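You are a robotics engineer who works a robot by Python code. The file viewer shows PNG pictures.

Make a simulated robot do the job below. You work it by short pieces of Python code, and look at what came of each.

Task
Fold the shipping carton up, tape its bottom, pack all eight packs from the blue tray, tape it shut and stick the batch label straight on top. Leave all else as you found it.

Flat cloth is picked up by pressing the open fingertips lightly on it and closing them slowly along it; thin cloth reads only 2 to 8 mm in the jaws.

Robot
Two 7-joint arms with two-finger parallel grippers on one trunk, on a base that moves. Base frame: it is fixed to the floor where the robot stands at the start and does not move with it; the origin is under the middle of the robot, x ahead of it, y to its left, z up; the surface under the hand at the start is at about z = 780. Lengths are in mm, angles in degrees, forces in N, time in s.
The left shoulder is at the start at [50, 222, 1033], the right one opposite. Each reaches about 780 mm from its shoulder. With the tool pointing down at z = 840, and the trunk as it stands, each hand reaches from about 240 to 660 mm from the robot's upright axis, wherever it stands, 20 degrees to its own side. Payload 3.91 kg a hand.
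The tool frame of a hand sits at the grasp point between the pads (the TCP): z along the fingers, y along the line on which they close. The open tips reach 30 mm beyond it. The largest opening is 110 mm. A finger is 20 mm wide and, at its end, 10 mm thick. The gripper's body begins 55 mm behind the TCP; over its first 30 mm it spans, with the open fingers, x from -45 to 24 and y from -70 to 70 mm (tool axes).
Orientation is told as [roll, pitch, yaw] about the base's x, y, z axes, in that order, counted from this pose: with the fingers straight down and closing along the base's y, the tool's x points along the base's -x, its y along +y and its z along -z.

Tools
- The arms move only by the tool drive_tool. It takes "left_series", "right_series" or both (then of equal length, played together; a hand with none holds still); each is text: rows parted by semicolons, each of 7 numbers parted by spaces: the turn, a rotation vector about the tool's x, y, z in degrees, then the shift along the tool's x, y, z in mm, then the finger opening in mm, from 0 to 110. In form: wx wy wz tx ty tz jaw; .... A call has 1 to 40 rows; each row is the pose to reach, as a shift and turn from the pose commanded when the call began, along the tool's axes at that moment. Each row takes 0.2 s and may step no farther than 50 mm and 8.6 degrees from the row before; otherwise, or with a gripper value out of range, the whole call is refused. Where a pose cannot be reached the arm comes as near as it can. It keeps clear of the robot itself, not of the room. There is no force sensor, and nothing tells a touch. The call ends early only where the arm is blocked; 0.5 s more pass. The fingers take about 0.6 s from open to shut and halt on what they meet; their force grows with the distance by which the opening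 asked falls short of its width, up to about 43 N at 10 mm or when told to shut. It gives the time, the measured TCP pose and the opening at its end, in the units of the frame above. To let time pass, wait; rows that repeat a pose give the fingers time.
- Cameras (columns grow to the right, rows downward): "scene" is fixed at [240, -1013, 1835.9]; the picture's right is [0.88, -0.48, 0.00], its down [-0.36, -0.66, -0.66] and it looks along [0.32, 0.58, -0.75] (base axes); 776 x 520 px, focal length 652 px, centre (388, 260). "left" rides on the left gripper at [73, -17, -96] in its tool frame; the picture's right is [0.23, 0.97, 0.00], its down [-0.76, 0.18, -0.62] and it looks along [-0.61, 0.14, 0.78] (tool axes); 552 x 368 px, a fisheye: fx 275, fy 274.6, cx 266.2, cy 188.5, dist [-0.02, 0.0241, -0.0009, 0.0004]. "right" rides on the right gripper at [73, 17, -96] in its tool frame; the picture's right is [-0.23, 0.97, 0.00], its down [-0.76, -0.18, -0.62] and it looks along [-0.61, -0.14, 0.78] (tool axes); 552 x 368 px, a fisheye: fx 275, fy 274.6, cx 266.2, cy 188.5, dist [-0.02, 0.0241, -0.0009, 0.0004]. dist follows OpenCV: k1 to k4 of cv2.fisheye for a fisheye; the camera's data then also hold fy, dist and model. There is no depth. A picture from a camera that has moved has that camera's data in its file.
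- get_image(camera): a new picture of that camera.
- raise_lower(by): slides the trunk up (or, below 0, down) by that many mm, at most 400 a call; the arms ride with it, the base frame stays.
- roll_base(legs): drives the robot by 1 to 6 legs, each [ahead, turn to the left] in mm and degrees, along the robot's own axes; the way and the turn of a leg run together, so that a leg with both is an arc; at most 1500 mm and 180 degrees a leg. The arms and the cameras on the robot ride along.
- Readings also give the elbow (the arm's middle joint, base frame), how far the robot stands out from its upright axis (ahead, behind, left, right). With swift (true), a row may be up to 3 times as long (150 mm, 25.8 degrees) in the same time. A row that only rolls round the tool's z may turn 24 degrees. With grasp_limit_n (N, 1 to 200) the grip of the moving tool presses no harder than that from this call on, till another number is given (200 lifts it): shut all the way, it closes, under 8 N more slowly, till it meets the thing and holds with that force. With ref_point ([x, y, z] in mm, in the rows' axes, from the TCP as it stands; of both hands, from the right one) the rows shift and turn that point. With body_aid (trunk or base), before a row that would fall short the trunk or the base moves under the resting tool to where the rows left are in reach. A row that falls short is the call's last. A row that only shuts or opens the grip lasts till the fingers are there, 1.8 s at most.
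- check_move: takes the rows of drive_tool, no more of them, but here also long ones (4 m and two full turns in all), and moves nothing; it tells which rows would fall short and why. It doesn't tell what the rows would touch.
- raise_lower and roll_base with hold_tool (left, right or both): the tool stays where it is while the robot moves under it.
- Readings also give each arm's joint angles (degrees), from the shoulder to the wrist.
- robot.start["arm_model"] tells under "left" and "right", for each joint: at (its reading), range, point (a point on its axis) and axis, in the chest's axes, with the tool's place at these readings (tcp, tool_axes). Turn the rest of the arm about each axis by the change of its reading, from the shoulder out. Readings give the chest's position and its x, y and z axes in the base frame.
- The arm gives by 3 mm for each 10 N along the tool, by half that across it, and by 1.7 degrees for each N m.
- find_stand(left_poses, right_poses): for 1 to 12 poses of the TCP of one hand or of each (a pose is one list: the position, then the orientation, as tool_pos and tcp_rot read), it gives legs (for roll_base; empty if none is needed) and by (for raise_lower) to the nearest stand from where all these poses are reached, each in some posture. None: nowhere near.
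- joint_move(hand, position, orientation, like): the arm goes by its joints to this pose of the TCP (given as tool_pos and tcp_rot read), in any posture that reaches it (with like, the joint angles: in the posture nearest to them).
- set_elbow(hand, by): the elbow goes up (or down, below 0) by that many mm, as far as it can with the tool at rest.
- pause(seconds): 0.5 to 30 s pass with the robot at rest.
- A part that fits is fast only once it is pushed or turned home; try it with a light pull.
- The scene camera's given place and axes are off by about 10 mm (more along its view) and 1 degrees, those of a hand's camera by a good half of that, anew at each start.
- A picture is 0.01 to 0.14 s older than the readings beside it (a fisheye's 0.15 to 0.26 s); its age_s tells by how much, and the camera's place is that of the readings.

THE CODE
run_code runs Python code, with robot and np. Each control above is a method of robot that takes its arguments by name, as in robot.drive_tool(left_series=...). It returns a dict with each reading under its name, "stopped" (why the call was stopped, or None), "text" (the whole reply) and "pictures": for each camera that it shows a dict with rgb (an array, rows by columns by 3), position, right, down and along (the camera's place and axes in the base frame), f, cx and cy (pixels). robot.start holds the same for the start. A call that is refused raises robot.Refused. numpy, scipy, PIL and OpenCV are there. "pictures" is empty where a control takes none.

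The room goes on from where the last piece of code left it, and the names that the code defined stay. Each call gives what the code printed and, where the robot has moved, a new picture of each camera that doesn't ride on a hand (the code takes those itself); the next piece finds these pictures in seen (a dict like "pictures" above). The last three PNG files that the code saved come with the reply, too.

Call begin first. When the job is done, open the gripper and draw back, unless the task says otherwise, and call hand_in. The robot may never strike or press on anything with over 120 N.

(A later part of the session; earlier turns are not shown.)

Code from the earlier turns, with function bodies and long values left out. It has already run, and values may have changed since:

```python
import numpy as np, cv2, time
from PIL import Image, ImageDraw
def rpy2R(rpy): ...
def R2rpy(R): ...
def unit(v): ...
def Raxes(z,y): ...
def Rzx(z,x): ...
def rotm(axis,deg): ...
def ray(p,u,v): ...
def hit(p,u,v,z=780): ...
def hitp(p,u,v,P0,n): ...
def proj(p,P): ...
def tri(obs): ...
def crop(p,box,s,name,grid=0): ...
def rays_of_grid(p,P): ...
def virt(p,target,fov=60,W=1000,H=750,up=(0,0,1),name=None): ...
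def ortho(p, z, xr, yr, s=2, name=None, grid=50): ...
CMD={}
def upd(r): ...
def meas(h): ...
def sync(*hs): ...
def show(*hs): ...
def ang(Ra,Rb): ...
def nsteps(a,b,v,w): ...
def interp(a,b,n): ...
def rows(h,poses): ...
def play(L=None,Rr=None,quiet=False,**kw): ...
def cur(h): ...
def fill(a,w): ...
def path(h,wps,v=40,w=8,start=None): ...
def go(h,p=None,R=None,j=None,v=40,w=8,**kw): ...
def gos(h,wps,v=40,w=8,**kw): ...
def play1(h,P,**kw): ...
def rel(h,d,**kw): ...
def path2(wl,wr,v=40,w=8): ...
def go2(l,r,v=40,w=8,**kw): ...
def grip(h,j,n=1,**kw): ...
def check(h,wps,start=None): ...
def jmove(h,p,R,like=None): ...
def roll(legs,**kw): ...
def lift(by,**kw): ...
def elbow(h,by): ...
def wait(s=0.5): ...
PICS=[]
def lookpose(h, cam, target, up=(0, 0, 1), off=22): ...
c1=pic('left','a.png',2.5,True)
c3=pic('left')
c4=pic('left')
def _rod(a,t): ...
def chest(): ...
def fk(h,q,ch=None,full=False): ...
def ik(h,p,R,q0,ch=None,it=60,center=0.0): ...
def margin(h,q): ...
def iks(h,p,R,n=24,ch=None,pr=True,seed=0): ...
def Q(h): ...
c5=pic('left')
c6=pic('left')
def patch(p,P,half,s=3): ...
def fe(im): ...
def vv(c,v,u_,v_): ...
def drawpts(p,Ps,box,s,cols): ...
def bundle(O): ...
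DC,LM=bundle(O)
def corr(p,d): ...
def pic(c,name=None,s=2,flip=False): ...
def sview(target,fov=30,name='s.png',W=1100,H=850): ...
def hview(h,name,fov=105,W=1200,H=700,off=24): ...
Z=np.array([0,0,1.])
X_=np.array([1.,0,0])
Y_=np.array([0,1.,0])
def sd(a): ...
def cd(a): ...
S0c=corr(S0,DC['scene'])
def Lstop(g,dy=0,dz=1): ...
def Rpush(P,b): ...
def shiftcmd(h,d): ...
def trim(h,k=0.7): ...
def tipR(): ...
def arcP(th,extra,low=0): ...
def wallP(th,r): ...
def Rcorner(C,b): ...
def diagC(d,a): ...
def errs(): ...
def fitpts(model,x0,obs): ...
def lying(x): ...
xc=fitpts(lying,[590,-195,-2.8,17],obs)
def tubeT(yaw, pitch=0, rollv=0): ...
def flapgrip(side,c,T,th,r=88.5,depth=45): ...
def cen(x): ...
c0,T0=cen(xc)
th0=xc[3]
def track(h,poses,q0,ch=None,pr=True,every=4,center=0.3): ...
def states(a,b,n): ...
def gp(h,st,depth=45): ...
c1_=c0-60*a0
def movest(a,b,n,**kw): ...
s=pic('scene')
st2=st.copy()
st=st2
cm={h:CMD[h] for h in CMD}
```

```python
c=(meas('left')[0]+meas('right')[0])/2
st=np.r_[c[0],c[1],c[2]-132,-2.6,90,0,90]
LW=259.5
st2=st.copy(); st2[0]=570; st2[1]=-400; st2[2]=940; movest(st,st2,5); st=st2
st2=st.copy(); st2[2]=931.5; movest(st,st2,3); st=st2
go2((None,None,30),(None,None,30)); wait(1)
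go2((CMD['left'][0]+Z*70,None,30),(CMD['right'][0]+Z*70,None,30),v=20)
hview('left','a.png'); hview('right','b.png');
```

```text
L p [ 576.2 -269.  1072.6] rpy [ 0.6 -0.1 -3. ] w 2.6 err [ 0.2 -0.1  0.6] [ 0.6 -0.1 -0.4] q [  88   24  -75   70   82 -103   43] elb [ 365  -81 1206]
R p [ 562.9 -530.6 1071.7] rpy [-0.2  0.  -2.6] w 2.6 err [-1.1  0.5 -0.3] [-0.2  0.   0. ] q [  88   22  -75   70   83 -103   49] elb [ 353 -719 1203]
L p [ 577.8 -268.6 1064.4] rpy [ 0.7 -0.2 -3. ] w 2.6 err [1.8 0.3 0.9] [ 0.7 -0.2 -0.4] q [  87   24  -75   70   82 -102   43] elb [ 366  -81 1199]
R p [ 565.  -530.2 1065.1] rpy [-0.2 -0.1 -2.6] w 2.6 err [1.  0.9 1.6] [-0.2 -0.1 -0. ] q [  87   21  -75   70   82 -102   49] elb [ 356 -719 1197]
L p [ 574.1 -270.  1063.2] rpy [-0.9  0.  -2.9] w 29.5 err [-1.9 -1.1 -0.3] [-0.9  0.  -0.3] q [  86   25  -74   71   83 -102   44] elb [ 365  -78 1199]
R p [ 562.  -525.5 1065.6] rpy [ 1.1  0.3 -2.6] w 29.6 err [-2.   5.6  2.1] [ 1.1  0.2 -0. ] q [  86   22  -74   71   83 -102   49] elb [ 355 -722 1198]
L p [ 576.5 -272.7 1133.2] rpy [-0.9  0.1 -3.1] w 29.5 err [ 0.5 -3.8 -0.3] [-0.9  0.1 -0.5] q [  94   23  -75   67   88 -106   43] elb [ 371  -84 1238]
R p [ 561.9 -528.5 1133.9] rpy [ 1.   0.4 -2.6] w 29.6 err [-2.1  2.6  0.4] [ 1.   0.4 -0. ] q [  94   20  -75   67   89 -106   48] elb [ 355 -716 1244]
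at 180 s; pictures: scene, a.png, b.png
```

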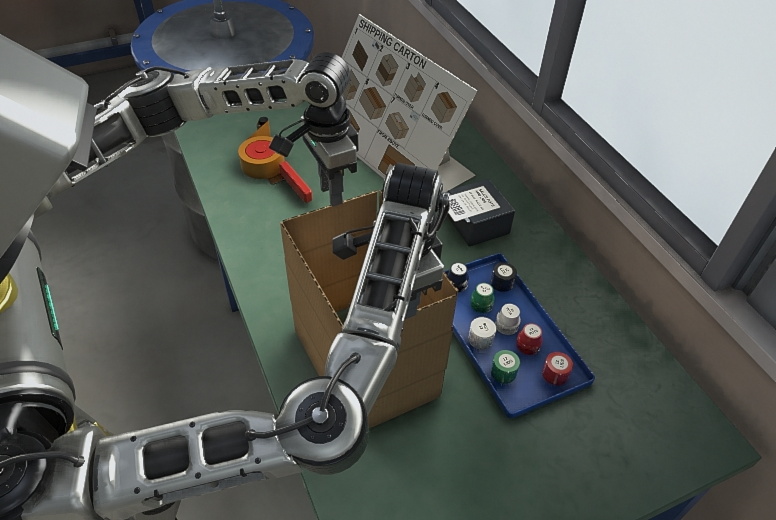

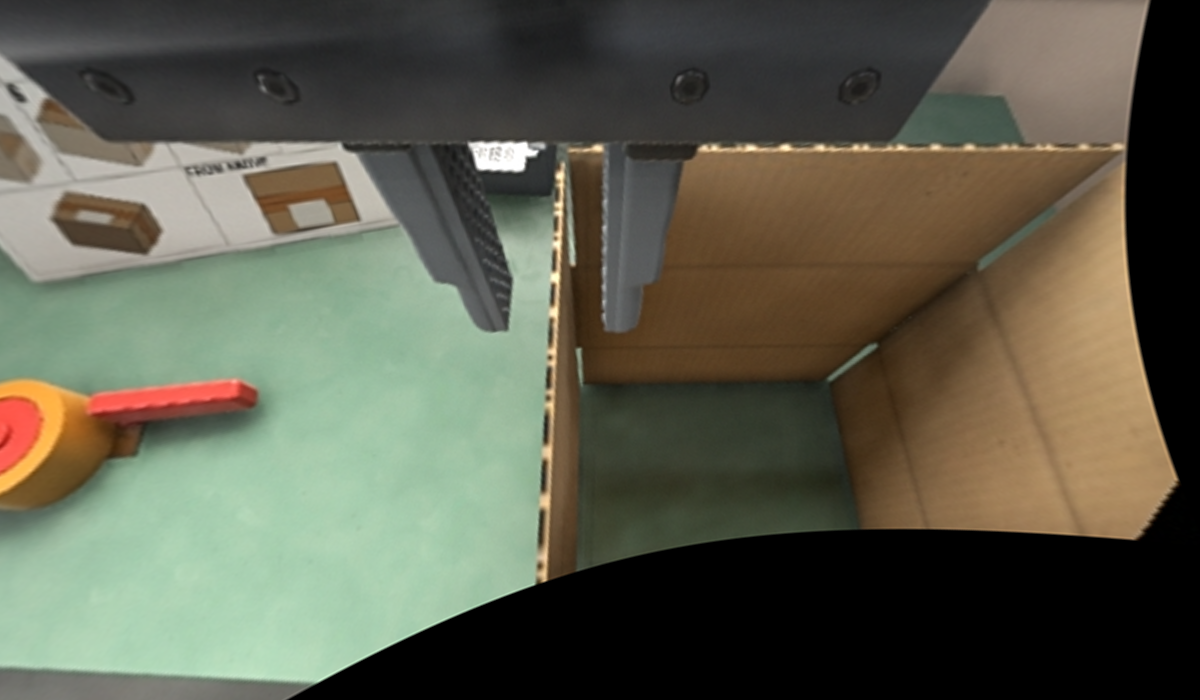

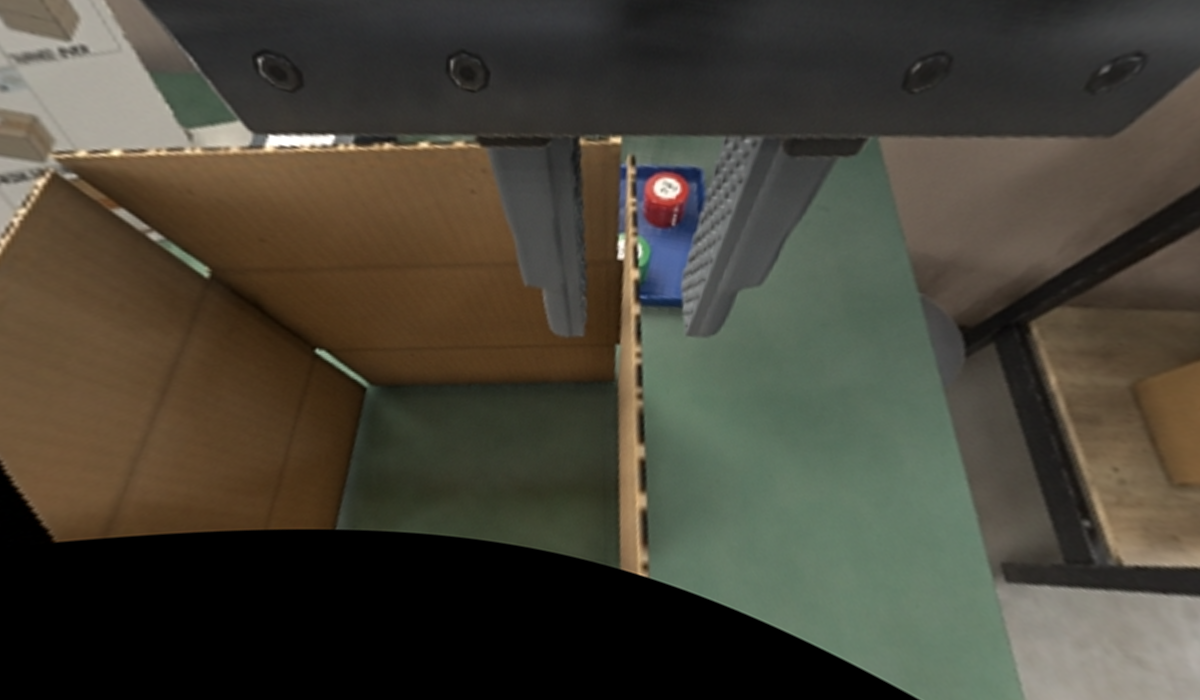

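```python
sync()
Rd=rpy2R((0,0,-2.6))
go2(((560,-300,1170),Rd,30),((550,-500,1170),Rd,30)); trim('left'); trim('right')
l=pic('left'); r=pic('right')
ortho(l,1080,(440,700),(-570,-230),3.5,'a.png',20); ortho(r,1080,(440,700),(-570,-230),3.5,'b.png',20);
```

```text
L p [ 558.8 -297.6 1170.1] rpy [ 0.3  0.1 -2.6] w 29.5 err [-1.2  2.4  0.1] [ 0.3  0.1 -0. ] q [ 102   20  -81   67   95 -107   48] elb [ 365 -101 1278]
R p [ 549.1 -498.7 1170.4] rpy [ 0.  -0.2 -2.7] w 29.6 err [-0.9  1.3  0.4] [-0.  -0.2 -0.1] q [ 102   17  -82   66   96 -105   52] elb [ 355 -696 1282]
at 181 s; pictures: scene, a.png, b.png
```

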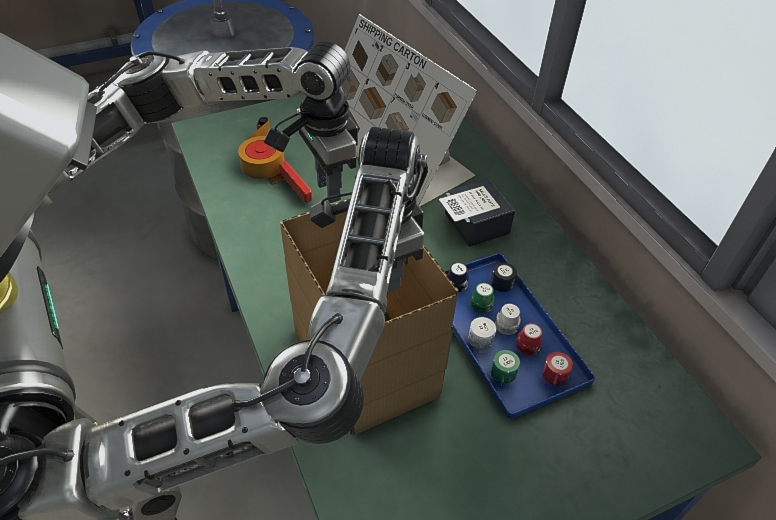

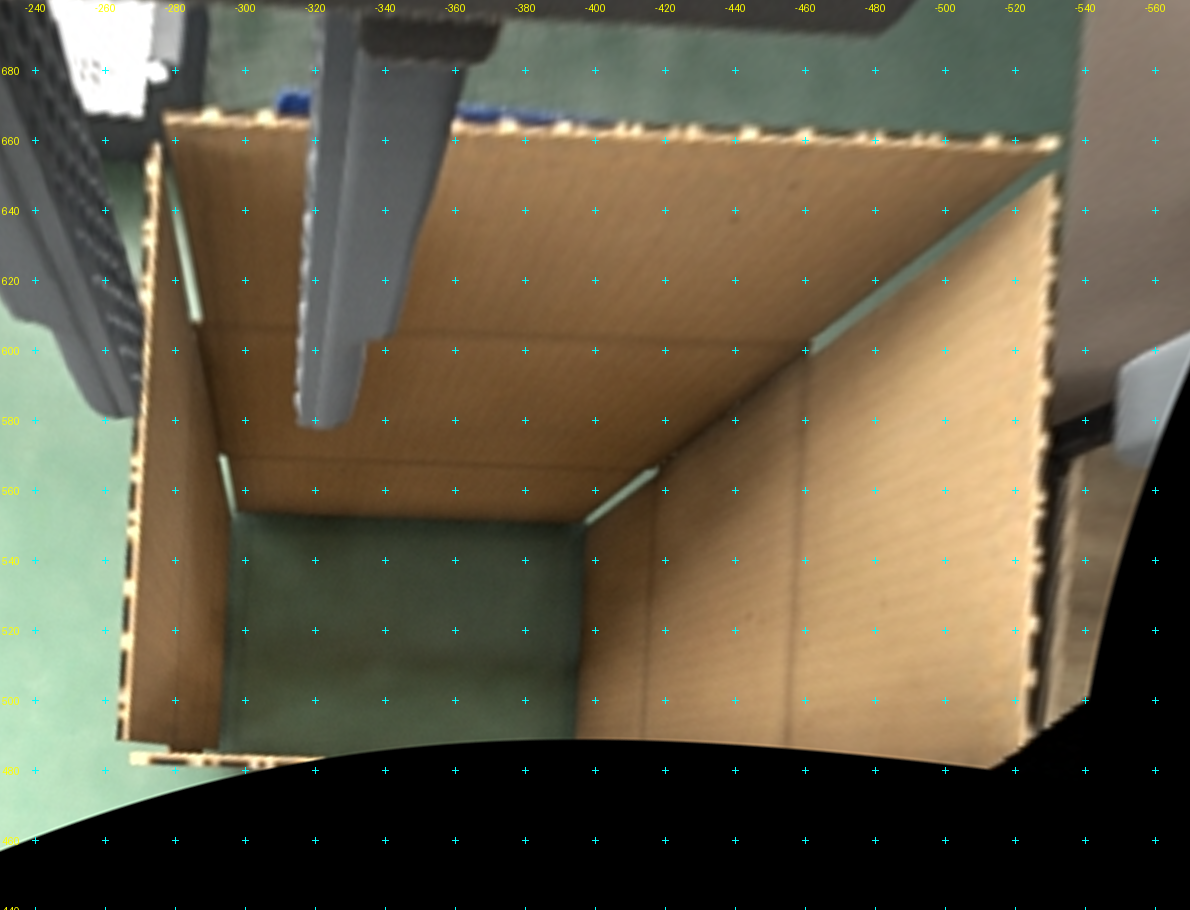

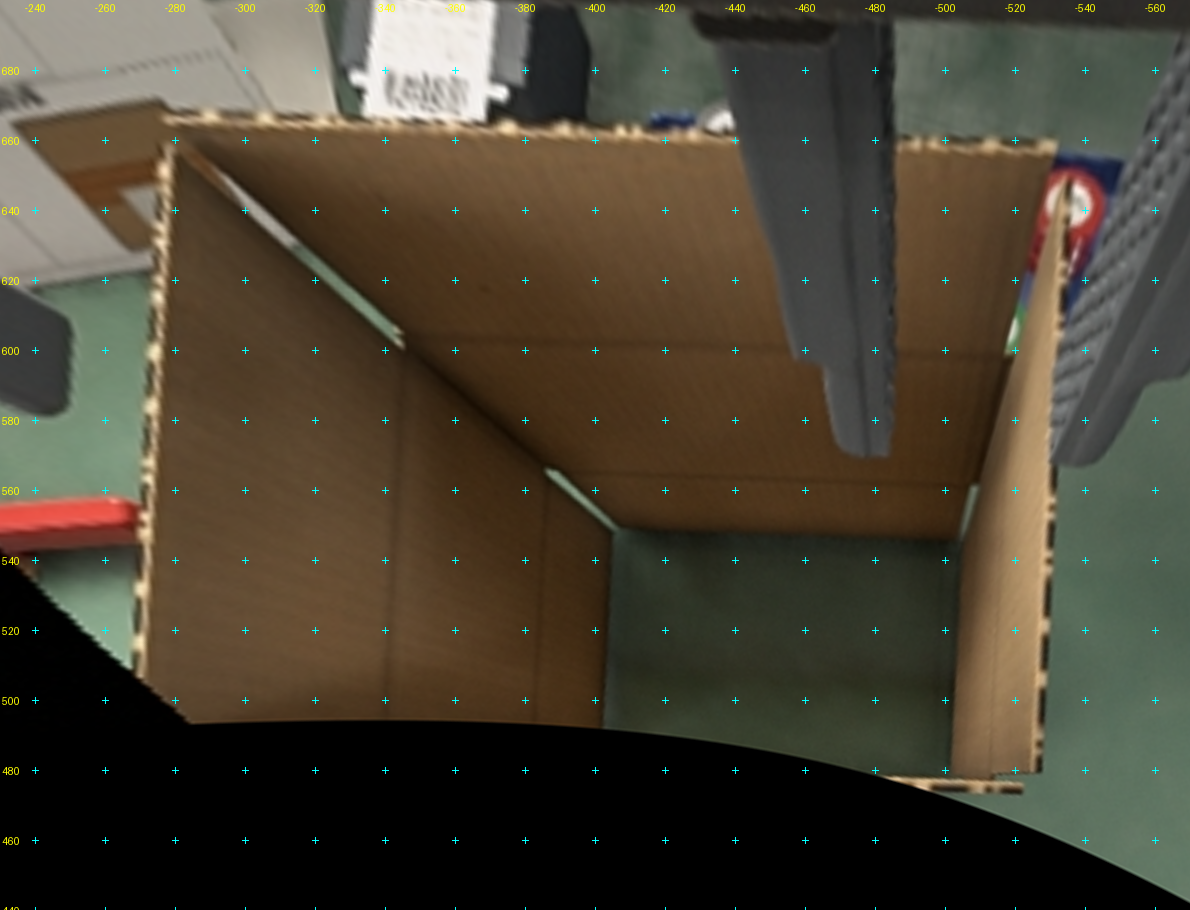

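```python
BC=np.array([570.8,-399.5,0]); e1=np.array([sd(2.3),cd(2.3),0]); e2=np.array([cd(2.3),-sd(2.3),0])
def foldpose(hinge,out,phi,r,lean,xdir,off=12.5):
    # hinge point, outward dir, fold angle phi (0 upright, 90 shut); tool leans outward by lean
    f=-out*sd(phi)+Z*cd(phi); n=out*cd(phi)+Z*sd(phi)
    c=hinge+f*r+n*off; z=-out*sd(lean)-Z*cd(lean)
    return c-22*z,Rzx(z,xdir),0
def sfp(sg,phi,off=12.5,r=68): return foldpose(BC+sg*130.7*e1+18*e2+Z*986,sg*e1,phi,r,25,-e2,off)
def up(P,dz): return (P[0]+Z*dz,*P[1:])
go2(up(sfp(1,0,25),70),up(sfp(-1,0,25),70))
go2(sfp(1,0,25),sfp(-1,0,25),v=25)
ph=list(range(0,91,9))
play(*path2([sfp(1,a) for a in ph],[sfp(-1,a) for a in ph],v=15))
hview('left','a.png'); hview('right','b.png');
```

```text
L p [ 594.8 -233.9 1145.4] rpy [-25.   -0.1  -2.3] w 0.2 err [-0.6  1.5  1.5] [-0.  -0.1 -0. ] q [ 91  33 -70  62 103 -96  32] elb [ 347  -34 1228]
R p [ 584.9 -566.1 1144. ] rpy [25.1 -0.4 -2.1] w 0.0 err [ 2.7 -1.   0.1] [ 0.1 -0.4  0.2] q [ 92  31 -71  64 103 -93  36] elb [ 333 -768 1231]
L p [ 591.4 -234.4 1075.7] rpy [-24.9  -0.2  -2.2] w 0.2 err [-4.   1.   1.8] [ 0.1 -0.2  0.1] q [ 85  36 -74  66 103 -88  30] elb [ 343  -27 1196]
R p [ 582.1 -563.3 1074.9] rpy [25.1 -0.4 -2.2] w 0.0 err [-0.1  1.8  1. ] [ 0.1 -0.4  0.1] q [ 86  34 -75  68 102 -86  35] elb [ 324 -776 1201]
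L p [ 591.1 -326.1 1023.2] rpy [-24.8  -0.3  -2.1] w 0.2 err [-0.6  2.2  4.8] [ 0.2 -0.3  0.2] q [ 80  25 -75  65  97 -80  37] elb [ 361  -78 1169]
R p [ 586.3 -472.6 1020.7] rpy [24.7 -0.5 -2.2] w 0.0 err [ 0.4 -0.4  2.3] [-0.3 -0.5  0.1] q [ 81  22 -78  65  97 -78  41] elb [ 351 -724 1174]
at 186 s; pictures: scene, a.png, b.png
```

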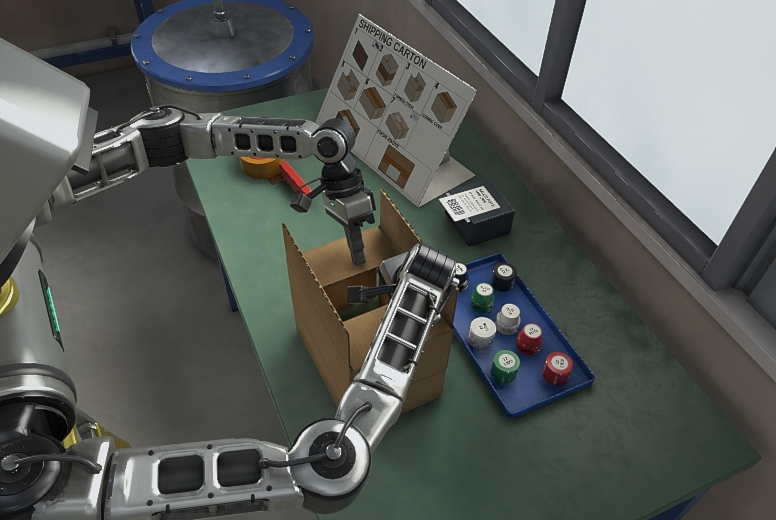

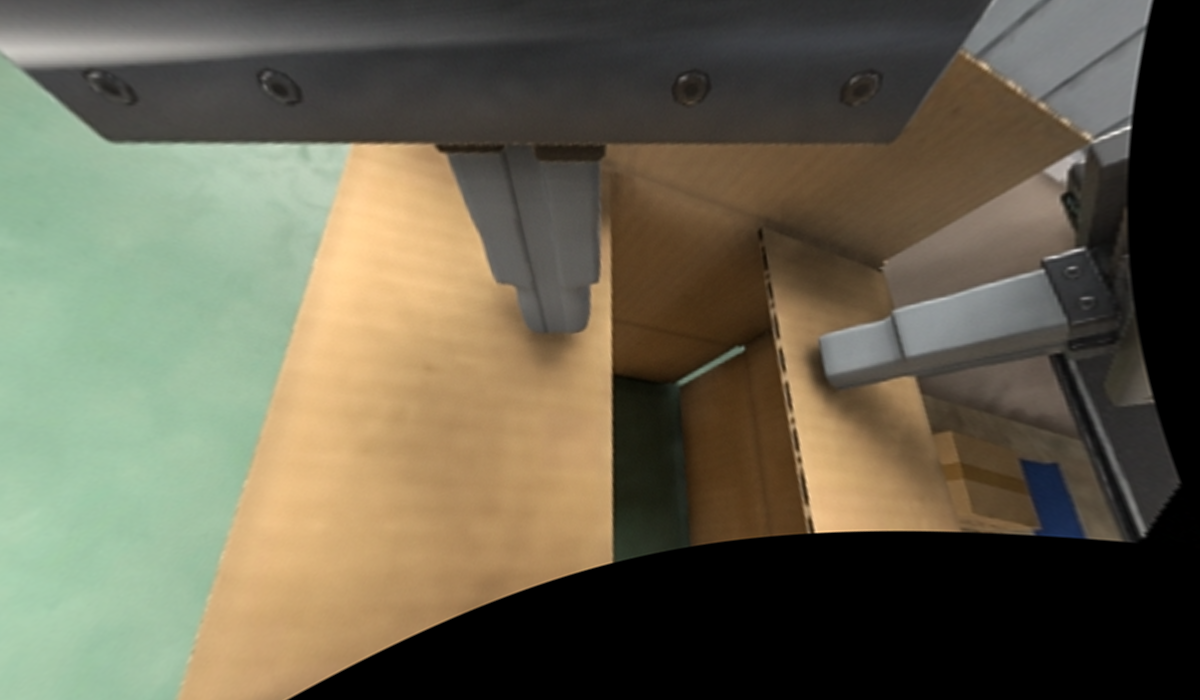

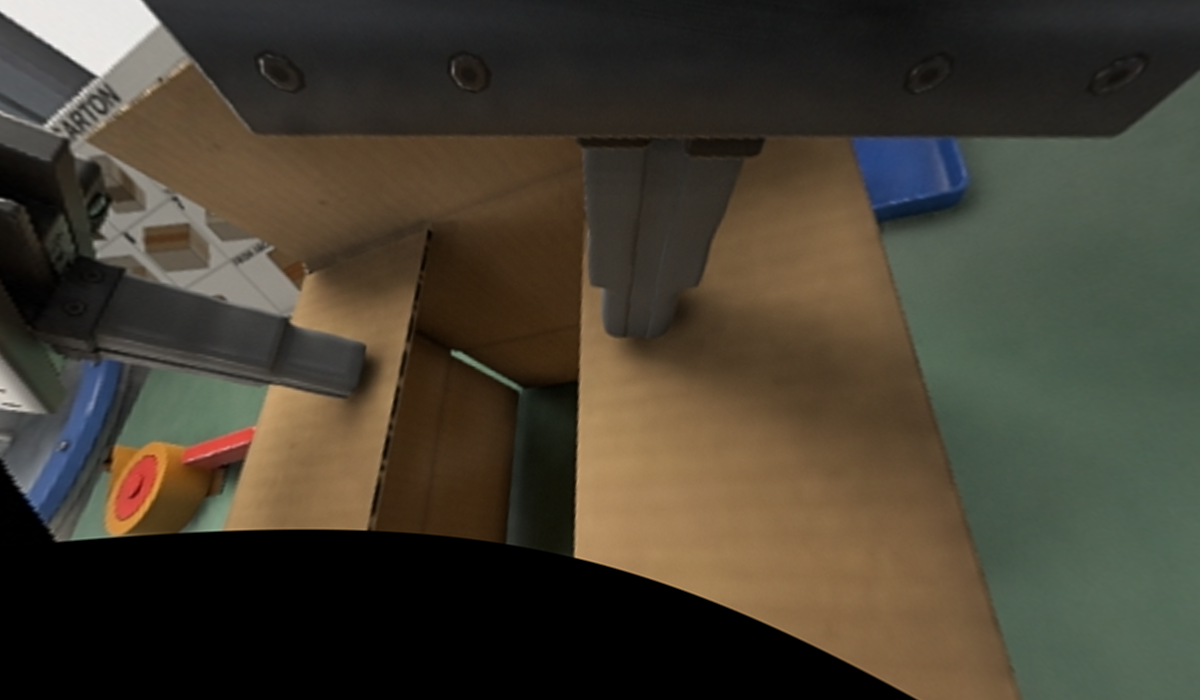

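```python
ph=[97,104,111,116,120]
play(*path2([sfp(1,a,r=66) for a in ph],[sfp(-1,a,r=66) for a in ph],v=15)); wait(2)
ph=[105,90,75,60]
play(*path2([sfp(1,a,r=66) for a in ph],[sfp(-1,a,r=66) for a in ph],v=15)); wait(1)
hview('left','a.png'); hview('right','b.png');
```

```text
L p [ 593.3 -323.3  987.1] rpy [-25.1  -0.2  -2.2] w 0.2 err [1.4 0.4 3.3] [-0.1 -0.2  0.1] q [ 78  25 -78  65  97 -76  35] elb [ 359  -75 1155]
R p [ 585.5 -478.2  986.8] rpy [25.1 -0.7 -2.1] w 0.0 err [-0.2 -1.4  3. ] [ 0.1 -0.7  0.2] q [ 78  23 -78  65  96 -75  39] elb [ 349 -728 1154]
L p [ 592.7 -309.3 1051.9] rpy [-24.9  -0.1  -2.2] w 0.2 err [0.3 1.9 2.1] [ 0.1 -0.1  0.1] q [ 83  27 -75  66  99 -83  37] elb [ 362  -65 1186]
R p [ 585.1 -489.2 1049.9] rpy [25.1 -0.4 -2.1] w 0.0 err [-0.1  0.   0.1] [ 0.1 -0.4  0.2] q [ 84  25 -76  67  98 -81  41] elb [ 349 -734 1186]
at 192 s; pictures: scene, a.png, b.png
```

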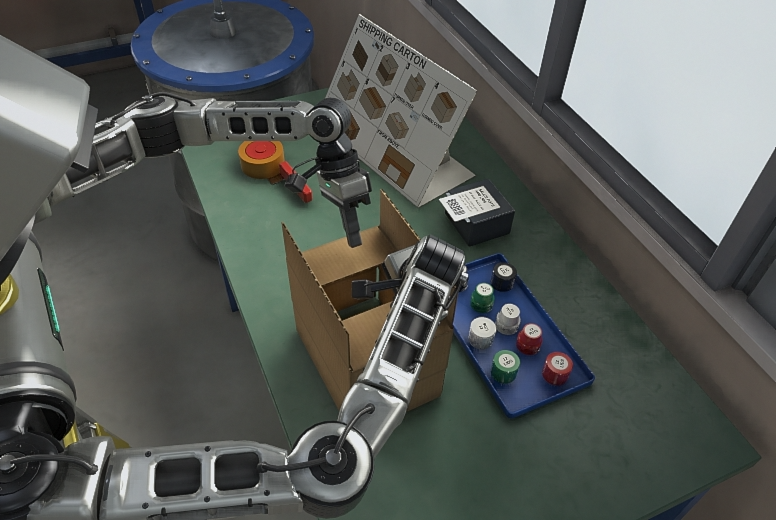

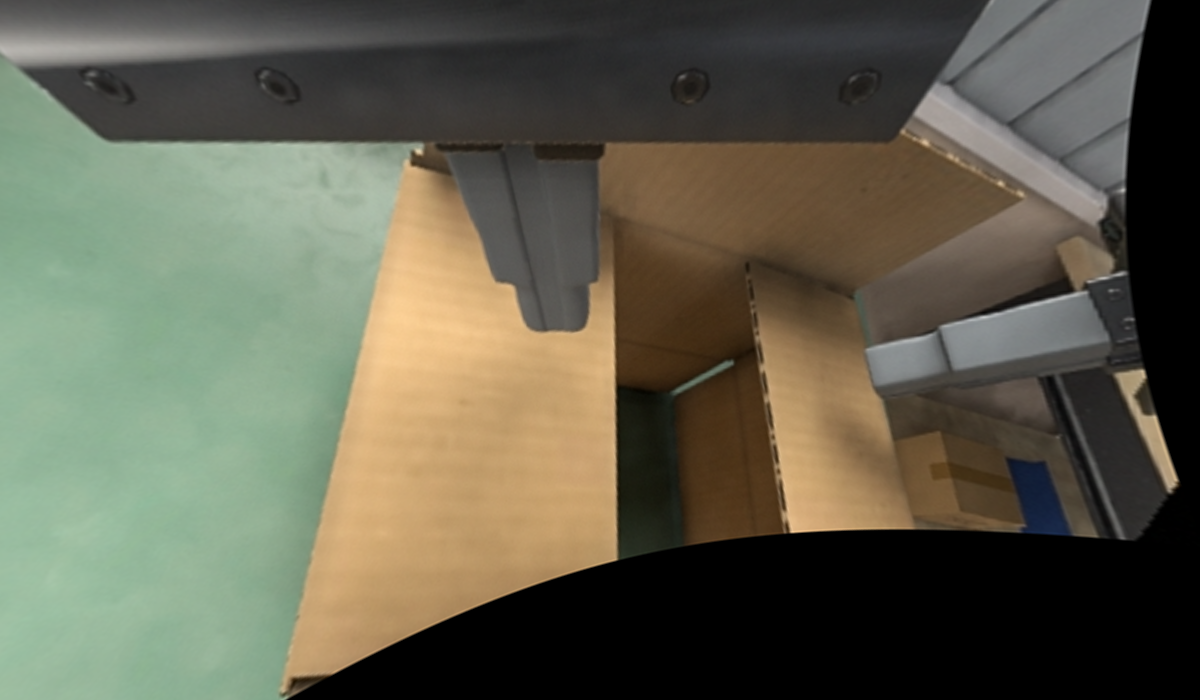

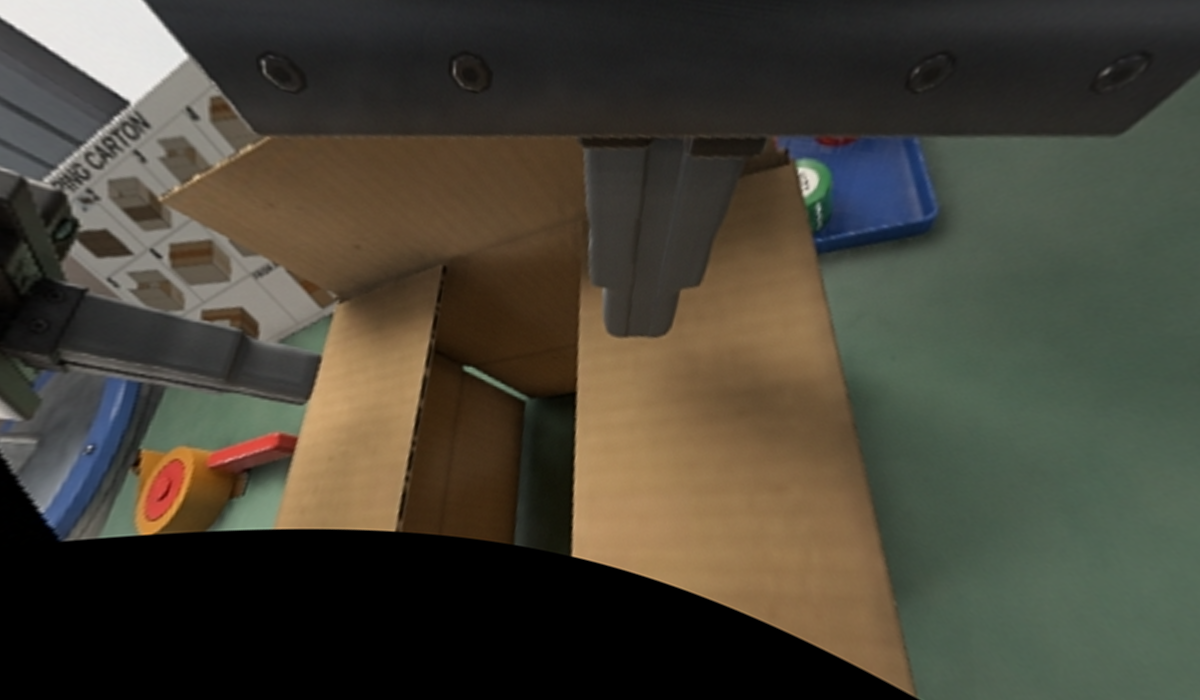

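```python
def hv(p,fov=105,W=1200,H=700,off=24):
    R=p['tool'][1]; d=R@[-np.sin(np.radians(off)),0,np.cos(np.radians(off))]
    return virt(p,p['position']+100*d,fov,W,H,up=-R[:,0])
vl,vr=hv(PICS[-2]),hv(PICS[-1])
print(tri([(vl,747,263),(vr,581,220)]),tri([(vl,615,218),(vr,443,266)]))
print('hinge far',tri([(vl,411,165),(vr,337,302)]),tri([(vl,853,298),(vr,789,166)]))
print('long flap tips',hitp(vl,1022,197,BC+91*e2,e2),hitp(vr,161,199,BC+91*e2,e2))
c3c,c4c,c5c,c6c,c1c=[corr(c,DC['left']) for c in(c3,c4,c5,c6,c1)]
ims=[ortho(c,820,(590,700),(40,260),5,grid=20) for c in(c3c,c4c,S0c)]
Image.fromarray(np.vstack(ims)).save('a.png')
```

```text
(array([ 656.3, -442.9,  993.7]), array([0.8, 0.8])) (array([ 658.8, -361.8,  994.8]), array([2.3, 2.3]))
hinge far (array([ 664.6, -272. ,  988.2]), array([1., 1.])) (array([ 654. , -531.7,  988.5]), array([2.2, 2.2]))
long flap tips [ 656.9 -524.4 1083.5] [ 666.8 -276.5 1079.6]
at 192 s; pictures: a.png
```

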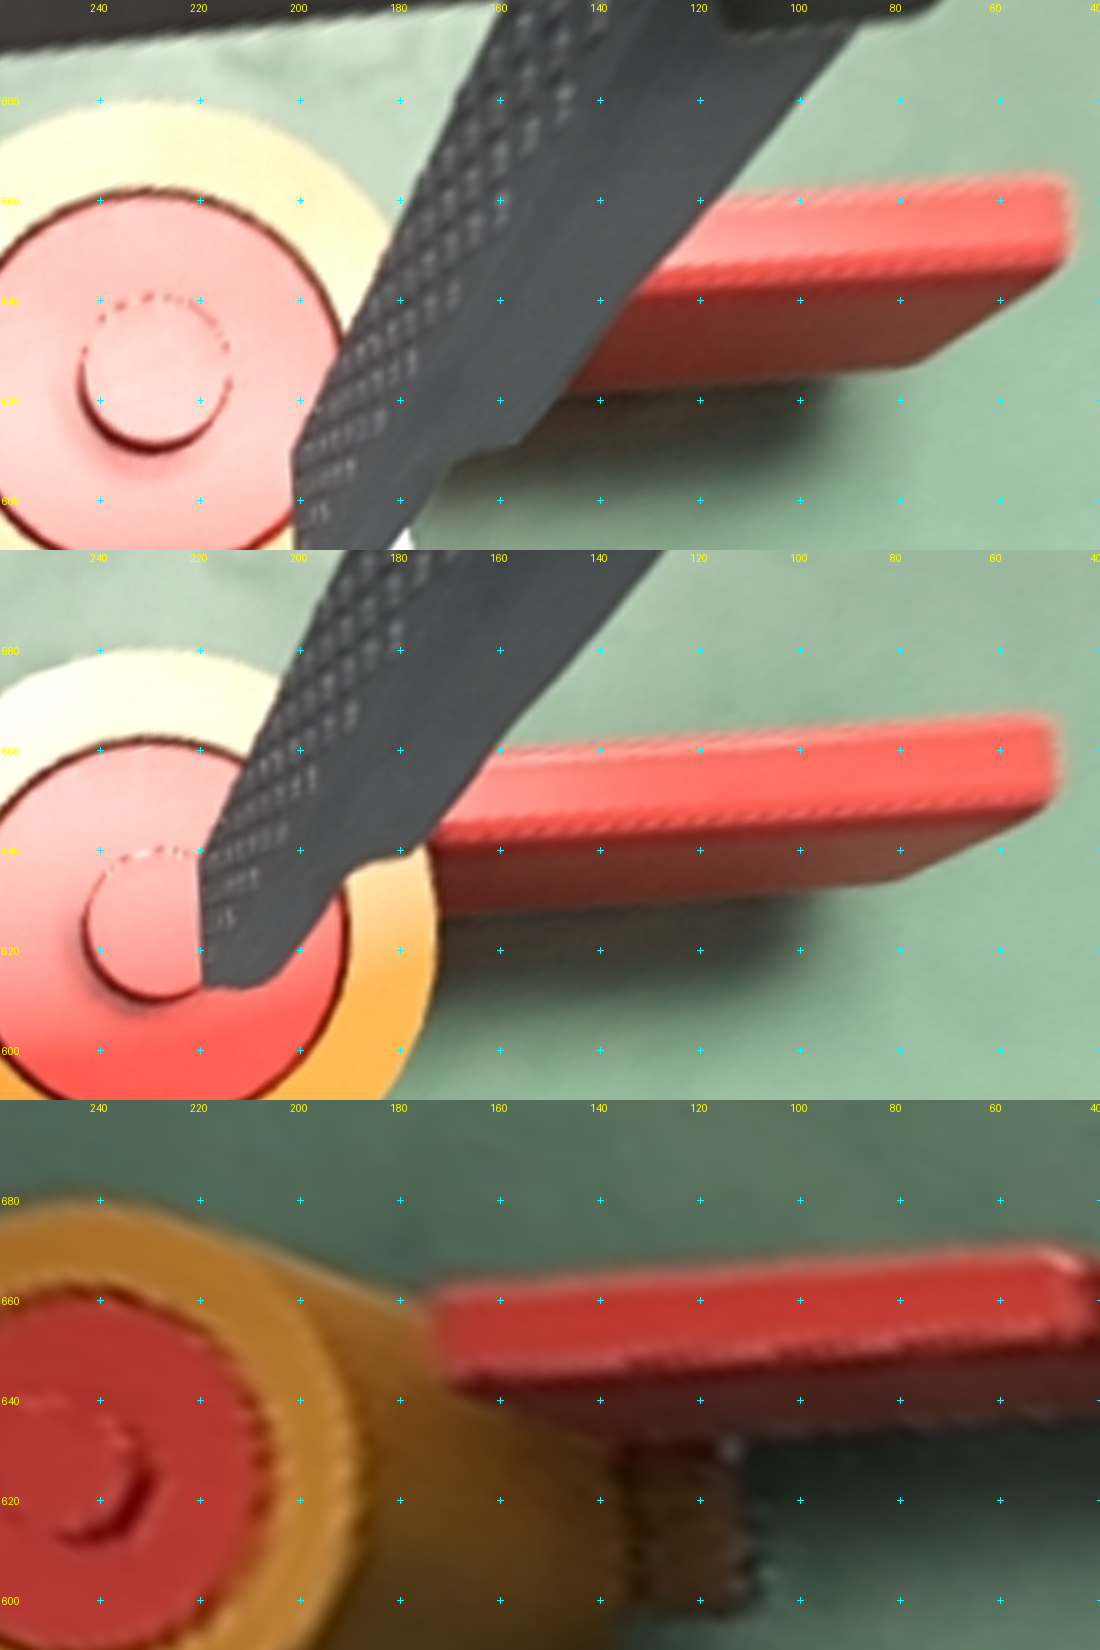

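```python
ph=[80,100,112,120,125]
play(*path2([sfp(1,a,r=66) for a in ph],[sfp(-1,a,r=66) for a in ph],v=20),quiet=True); wait(1)
ph=[105,80,60]
play(*path2([sfp(1,a,r=66) for a in ph],[sfp(-1,a,r=66) for a in ph],v=20),quiet=True)
go2(((590,-280,1160),),((560,-500,1160),),quiet=True); trim('left'); trim('right')
go('left',(480,-100,1160),(-25,0,-10),quiet=True)
def longgrip(C,yaw,z):
    # near flap for yaw 0; yaw = carton's turn
    o=rotm(Z,yaw)@(-e2); return np.r_[(C+o*91.5)[:2],z], rotm(Z,yaw)@rpy2R((0,0,-92.3))
p,R=longgrip(BC,0,1135)
go('right',p,R,36)
hview('right','b.png');
```

```text
R p [ 480.9 -395.1 1135.8] rpy [ -0.1   0.1 -92.3] w 35.6 err [1.5 0.7 0.8] [0.1 0.1 0. ] q [102   9 -86  79 101 -98 162] elb [ 364 -652 1280]
at 202 s; pictures: scene, b.png
```

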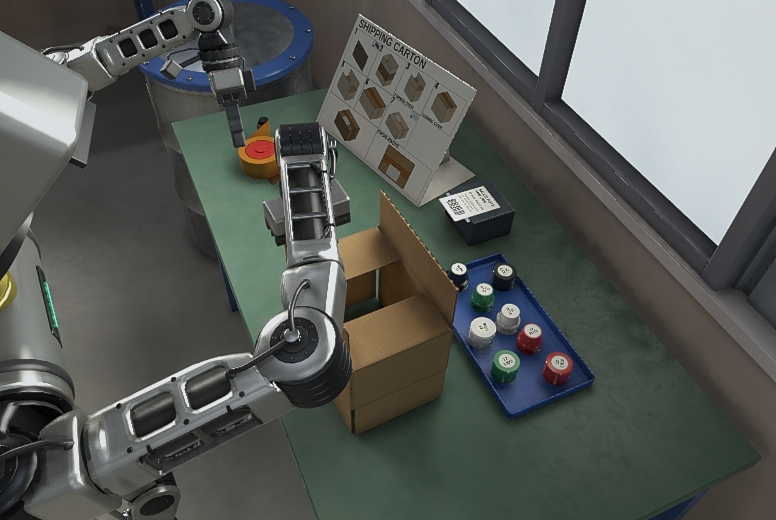

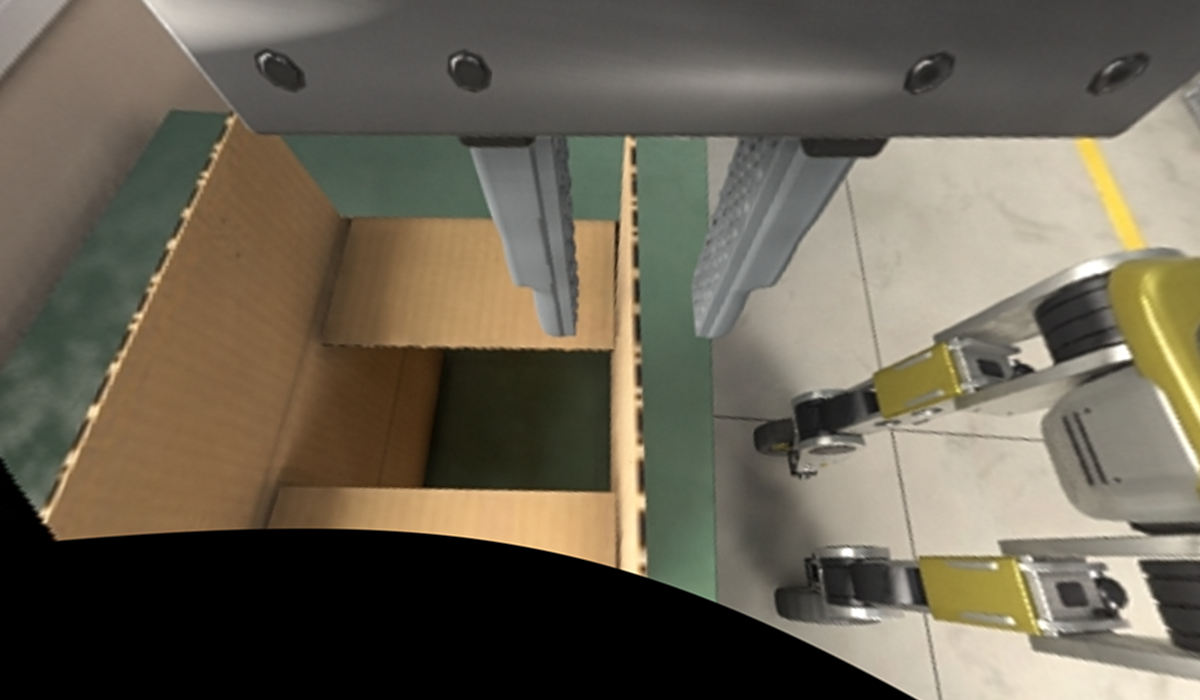

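```python
go('right',*longgrip(BC,0,1066),v=20,quiet=True); grip('right',0)
BC2=np.array([566,-400,0.])
W=[(*longgrip(BC+(BC2-BC)*t,92.3*t,1067),0) for t in np.linspace(0,1,19)[1:]]
play1('right',W)
grip('right',30); rel('right',(0,0,75),v=20)
go('right',(560,-420,1180),(0,0,0),30)
r=pic('right'); ortho(r,1081,(410,730),(-540,-260),3,'a.png',20);
```

```text
R p [ 479.5 -395.2 1066.1] rpy [ -0.1   0.3 -92.2] w 2.6 err [0.1 0.6 0.1] [0.3 0.1 0.1] q [ 95  10 -90  82  95 -92 163] elb [ 368 -659 1245]
R p [ 565.7 -489.5 1067.5] rpy [0.1 0.3 0.3] w 2.6 err [-0.3  2.   0.5] [0.1 0.3 0.3] q [ 94  16 -89  66  93 -94  48] elb [ 362 -694 1236]
R p [ 565.7 -489.5 1067.5] rpy [0.2 0.3 0.3] w 29.8 err [-0.3  2.   0.5] [0.2 0.3 0.3] q [ 94  16 -89  66  93 -94  48] elb [ 362 -694 1236]
R p [ 569.7 -489.5 1142.3] rpy [0.1 0.2 0.4] w 29.8 err [3.7 2.  0.3] [0.1 0.2 0.4] q [ 101   14  -86   61   96 -101   46] elb [ 360 -679 1276]
R p [ 563.1 -418.2 1179.6] rpy [0.1 0.3 0.4] w 29.8 err [ 3.1  1.8 -0.4] [0.1 0.3 0.4] q [ 104    0  -84   48   97 -104   47] elb [ 362 -610 1297]
at 210 s; pictures: scene, a.png
```

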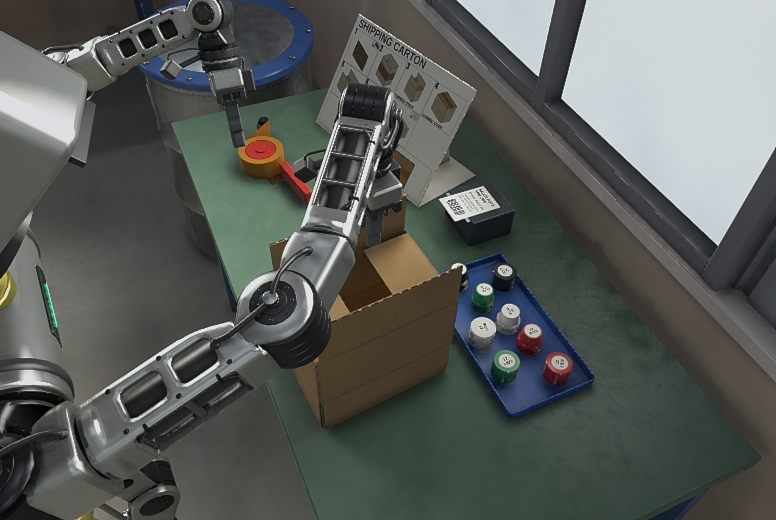

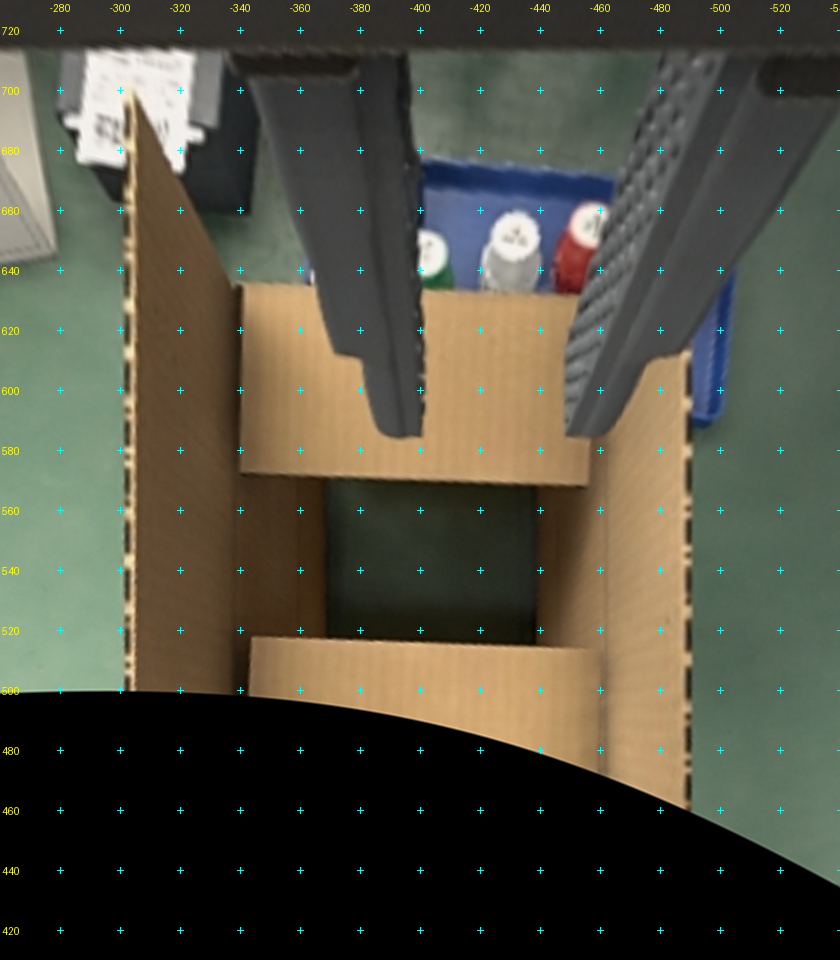

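```python
trim('right')
BY=-397.0
def lfp(sg,phi,off=12.5,r=64,x=565,zh=990): return foldpose(np.array([x,BY+sg*91.5,zh]),sg*Y_,phi,r,35,-X_,off)
go2(up(lfp(1,0,30),90),up(lfp(-1,0,30),110))
go2(lfp(1,0,30),lfp(-1,0,30),v=25)
ph=list(range(0,82,9))
play(*path2([lfp(1,a) for a in ph],[lfp(-1,a) for a in ph],v=15))
for a in(85,88,91,94):
    go2(lfp(1,a),lfp(-1,a),quiet=True); print(a,*errs())
    if errs()[0][2]>6: break
hview('left','a.png'); hview('right','b.png');
```

```text
L p [ 565.1 -261.  1160.8] rpy [-35.1   0.    0.2] w 0.2 err [ 0.1  1.9 -1.2] [-0.1 -0.   0.2] q [ 87  38 -65  74 109 -90  41] elb [ 334  -14 1215]
R p [ 562.7 -531.3 1183.6] rpy [35.1 -0.3 -0.2] w 0.0 err [-2.3 -0.2  1.6] [ 0.1 -0.3 -0.2] q [ 93  33 -69  69 112 -90  40] elb [ 326 -775 1234]
L p [ 566.1 -260.2 1073.3] rpy [-35.1  -0.2   0. ] w 0.2 err [1.1 2.7 1.3] [-0.1 -0.2 -0. ] q [ 78  41 -69  78 106 -80  36] elb [ 325   -4 1175]
R p [ 563.9 -531.3 1071.1] rpy [35.  -0.2 -0.3] w 0.0 err [-1.1 -0.2 -0.9] [-0.  -0.2 -0.3] q [ 82  36 -74  75 108 -78  35] elb [ 320 -785 1183]
L p [ 567.4 -349.4 1035.2] rpy [-34.7  -0.5   0.2] w 0.2 err [2.4 4.7 4.8] [ 0.3 -0.5  0.2] q [ 76  30 -71  76 100 -73  43] elb [ 348  -55 1155]
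R p [ 565.6 -441.5 1034.3] rpy [34.7 -0.4 -0.5] w 0.0 err [ 0.6 -1.6  3.9] [-0.3 -0.4 -0.5] q [ 78  25 -76  72 102 -72  42] elb [ 343 -738 1168]
85 [1.7 4.5 3.6] [ 0.2 -0.2  0.2] [-0.5 -1.5  5.5] [-0.3 -0.3 -0.5]
88 [1.6 4.  4.4] [ 0.1 -0.4  0.2] [ 0.4 -1.8  4.4] [-0.3 -0.3 -0.5]
91 [2.7 3.4 3.5] [ 0.1 -0.3  0.1] [ 0.9 -2.2  4.4] [-0.2 -0.3 -0.4]
94 [2.3 3.6 6.8] [ 0.  -0.4  0.1] [ 0.1 -2.1  5.9] [-0.2 -0.6 -0.3]
at 218 s; pictures: scene, a.png, b.png
```

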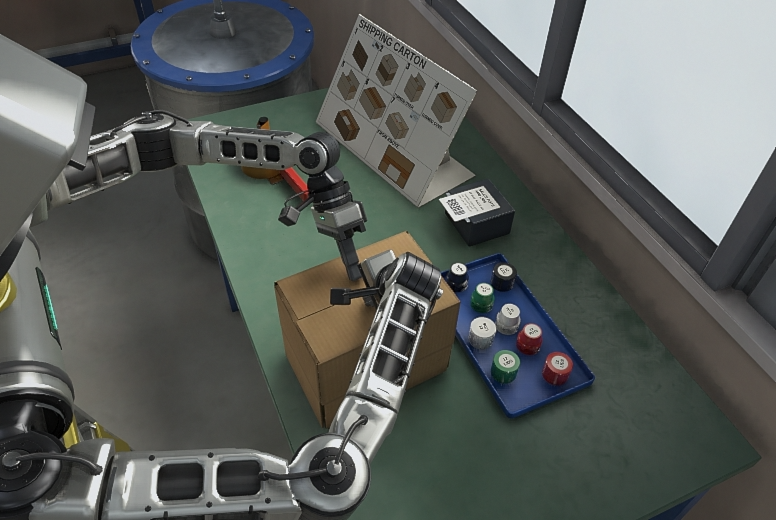

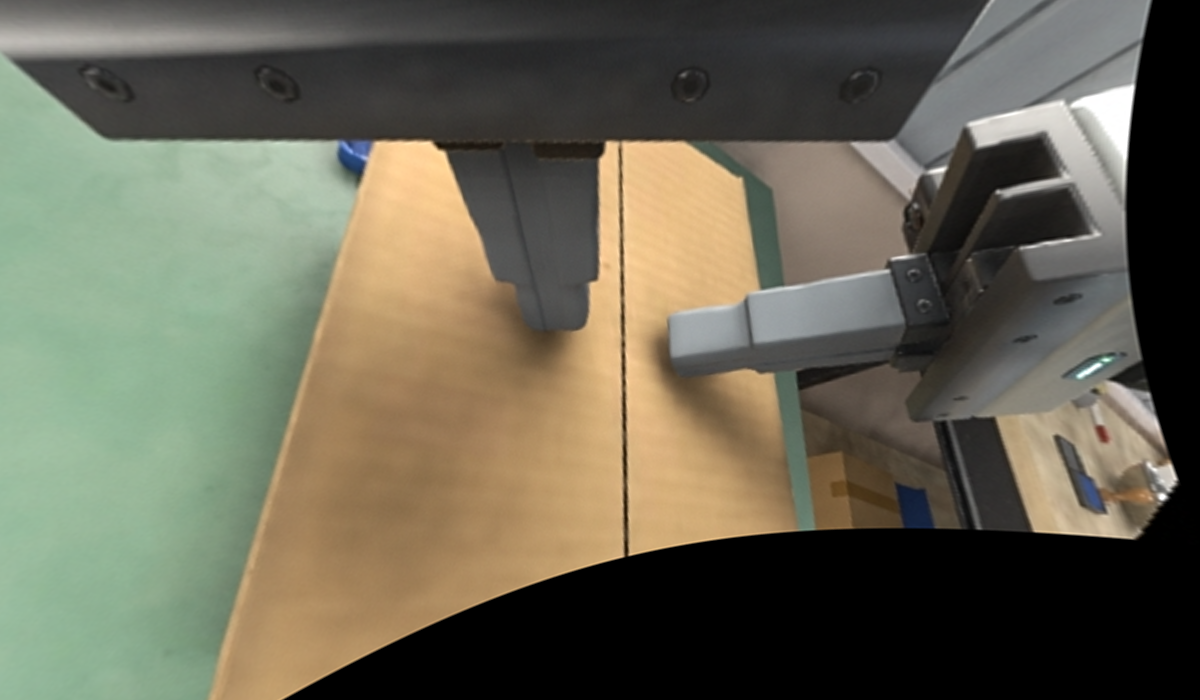

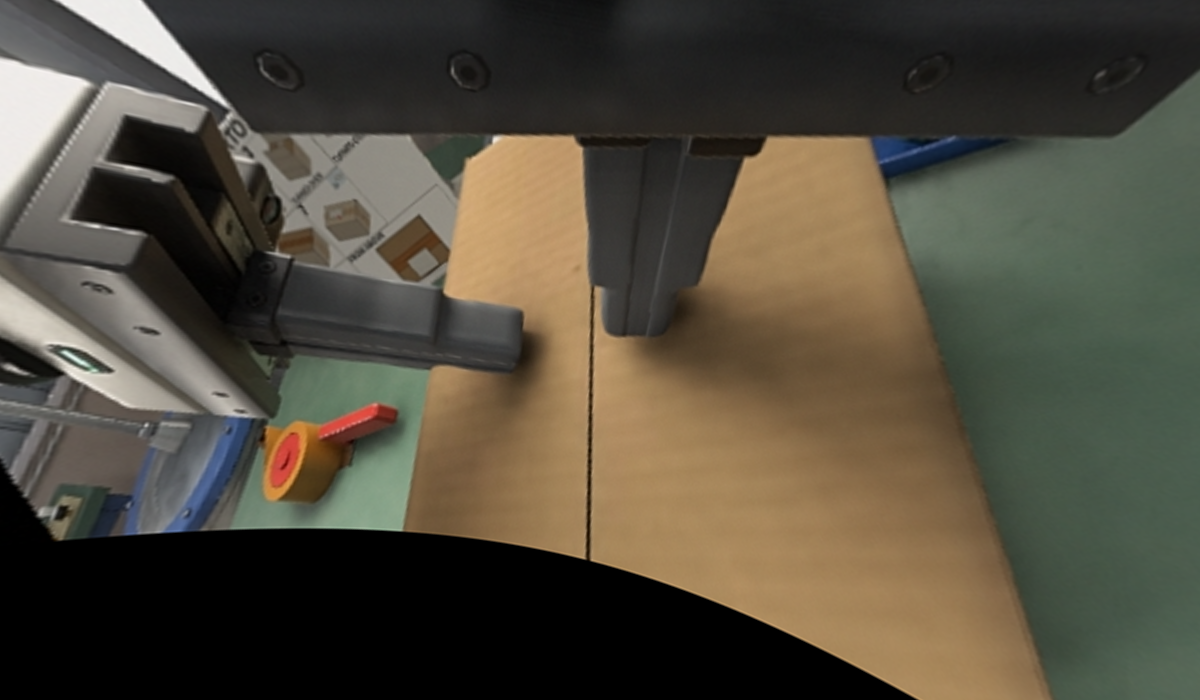

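```python
for h,sg in(('left',1),('right',-1)):
    p,R=meas(h); print(h,'lowest tip corner',min((p+R@[a,b,30])[2] for a in(-10,10) for b in(-10,10)))
wait(20); print(*errs())
ph=[85,75,65,55,45,35]
play(*path2([lfp(1,a) for a in ph],[lfp(-1,a) for a in ph],v=15)); wait(2)
go2(((540,-280,1150),),((540,-520,1150),))
vl=hview('left','a.png'); vr=hview('right','b.png');
```

```text
left lowest tip corner 992.4206003460965
right lowest tip corner 991.4553338578168
[2.4 3.1 6.7] [-0.1 -0.6  0.2] [ 0.1 -1.9  5.9] [-0.2 -0.6 -0.3]
L p [ 566.3 -318.4 1067.3] rpy [-35.2  -0.2   0. ] w 0.2 err [ 1.3  1.  -0.3] [-0.2 -0.2 -0. ] q [ 78  34 -69  77 102 -77  42] elb [ 342  -32 1171]
R p [ 564.3 -474.8 1068.6] rpy [34.9 -0.2 -0.3] w 0.0 err [-0.7 -0.2  1. ] [-0.1 -0.2 -0.3] q [ 80  29 -72  74 104 -76  40] elb [ 338 -754 1180]
L p [ 537.6 -278.5 1149.7] rpy [-35.2  -0.2   0.1] w 0.2 err [-2.4  1.5 -0.3] [-0.2 -0.2  0.1] q [ 85  41 -66  84 109 -86  46] elb [ 325   -3 1207]
R p [ 539.7 -520.9 1148.6] rpy [34.9 -0.3 -0.4] w 0.0 err [-0.3 -0.9 -1.4] [-0.1 -0.3 -0.4] q [ 89  37 -71  80 111 -84  44] elb [ 318 -791 1219]
at 243 s; pictures: scene, a.png, b.png
```

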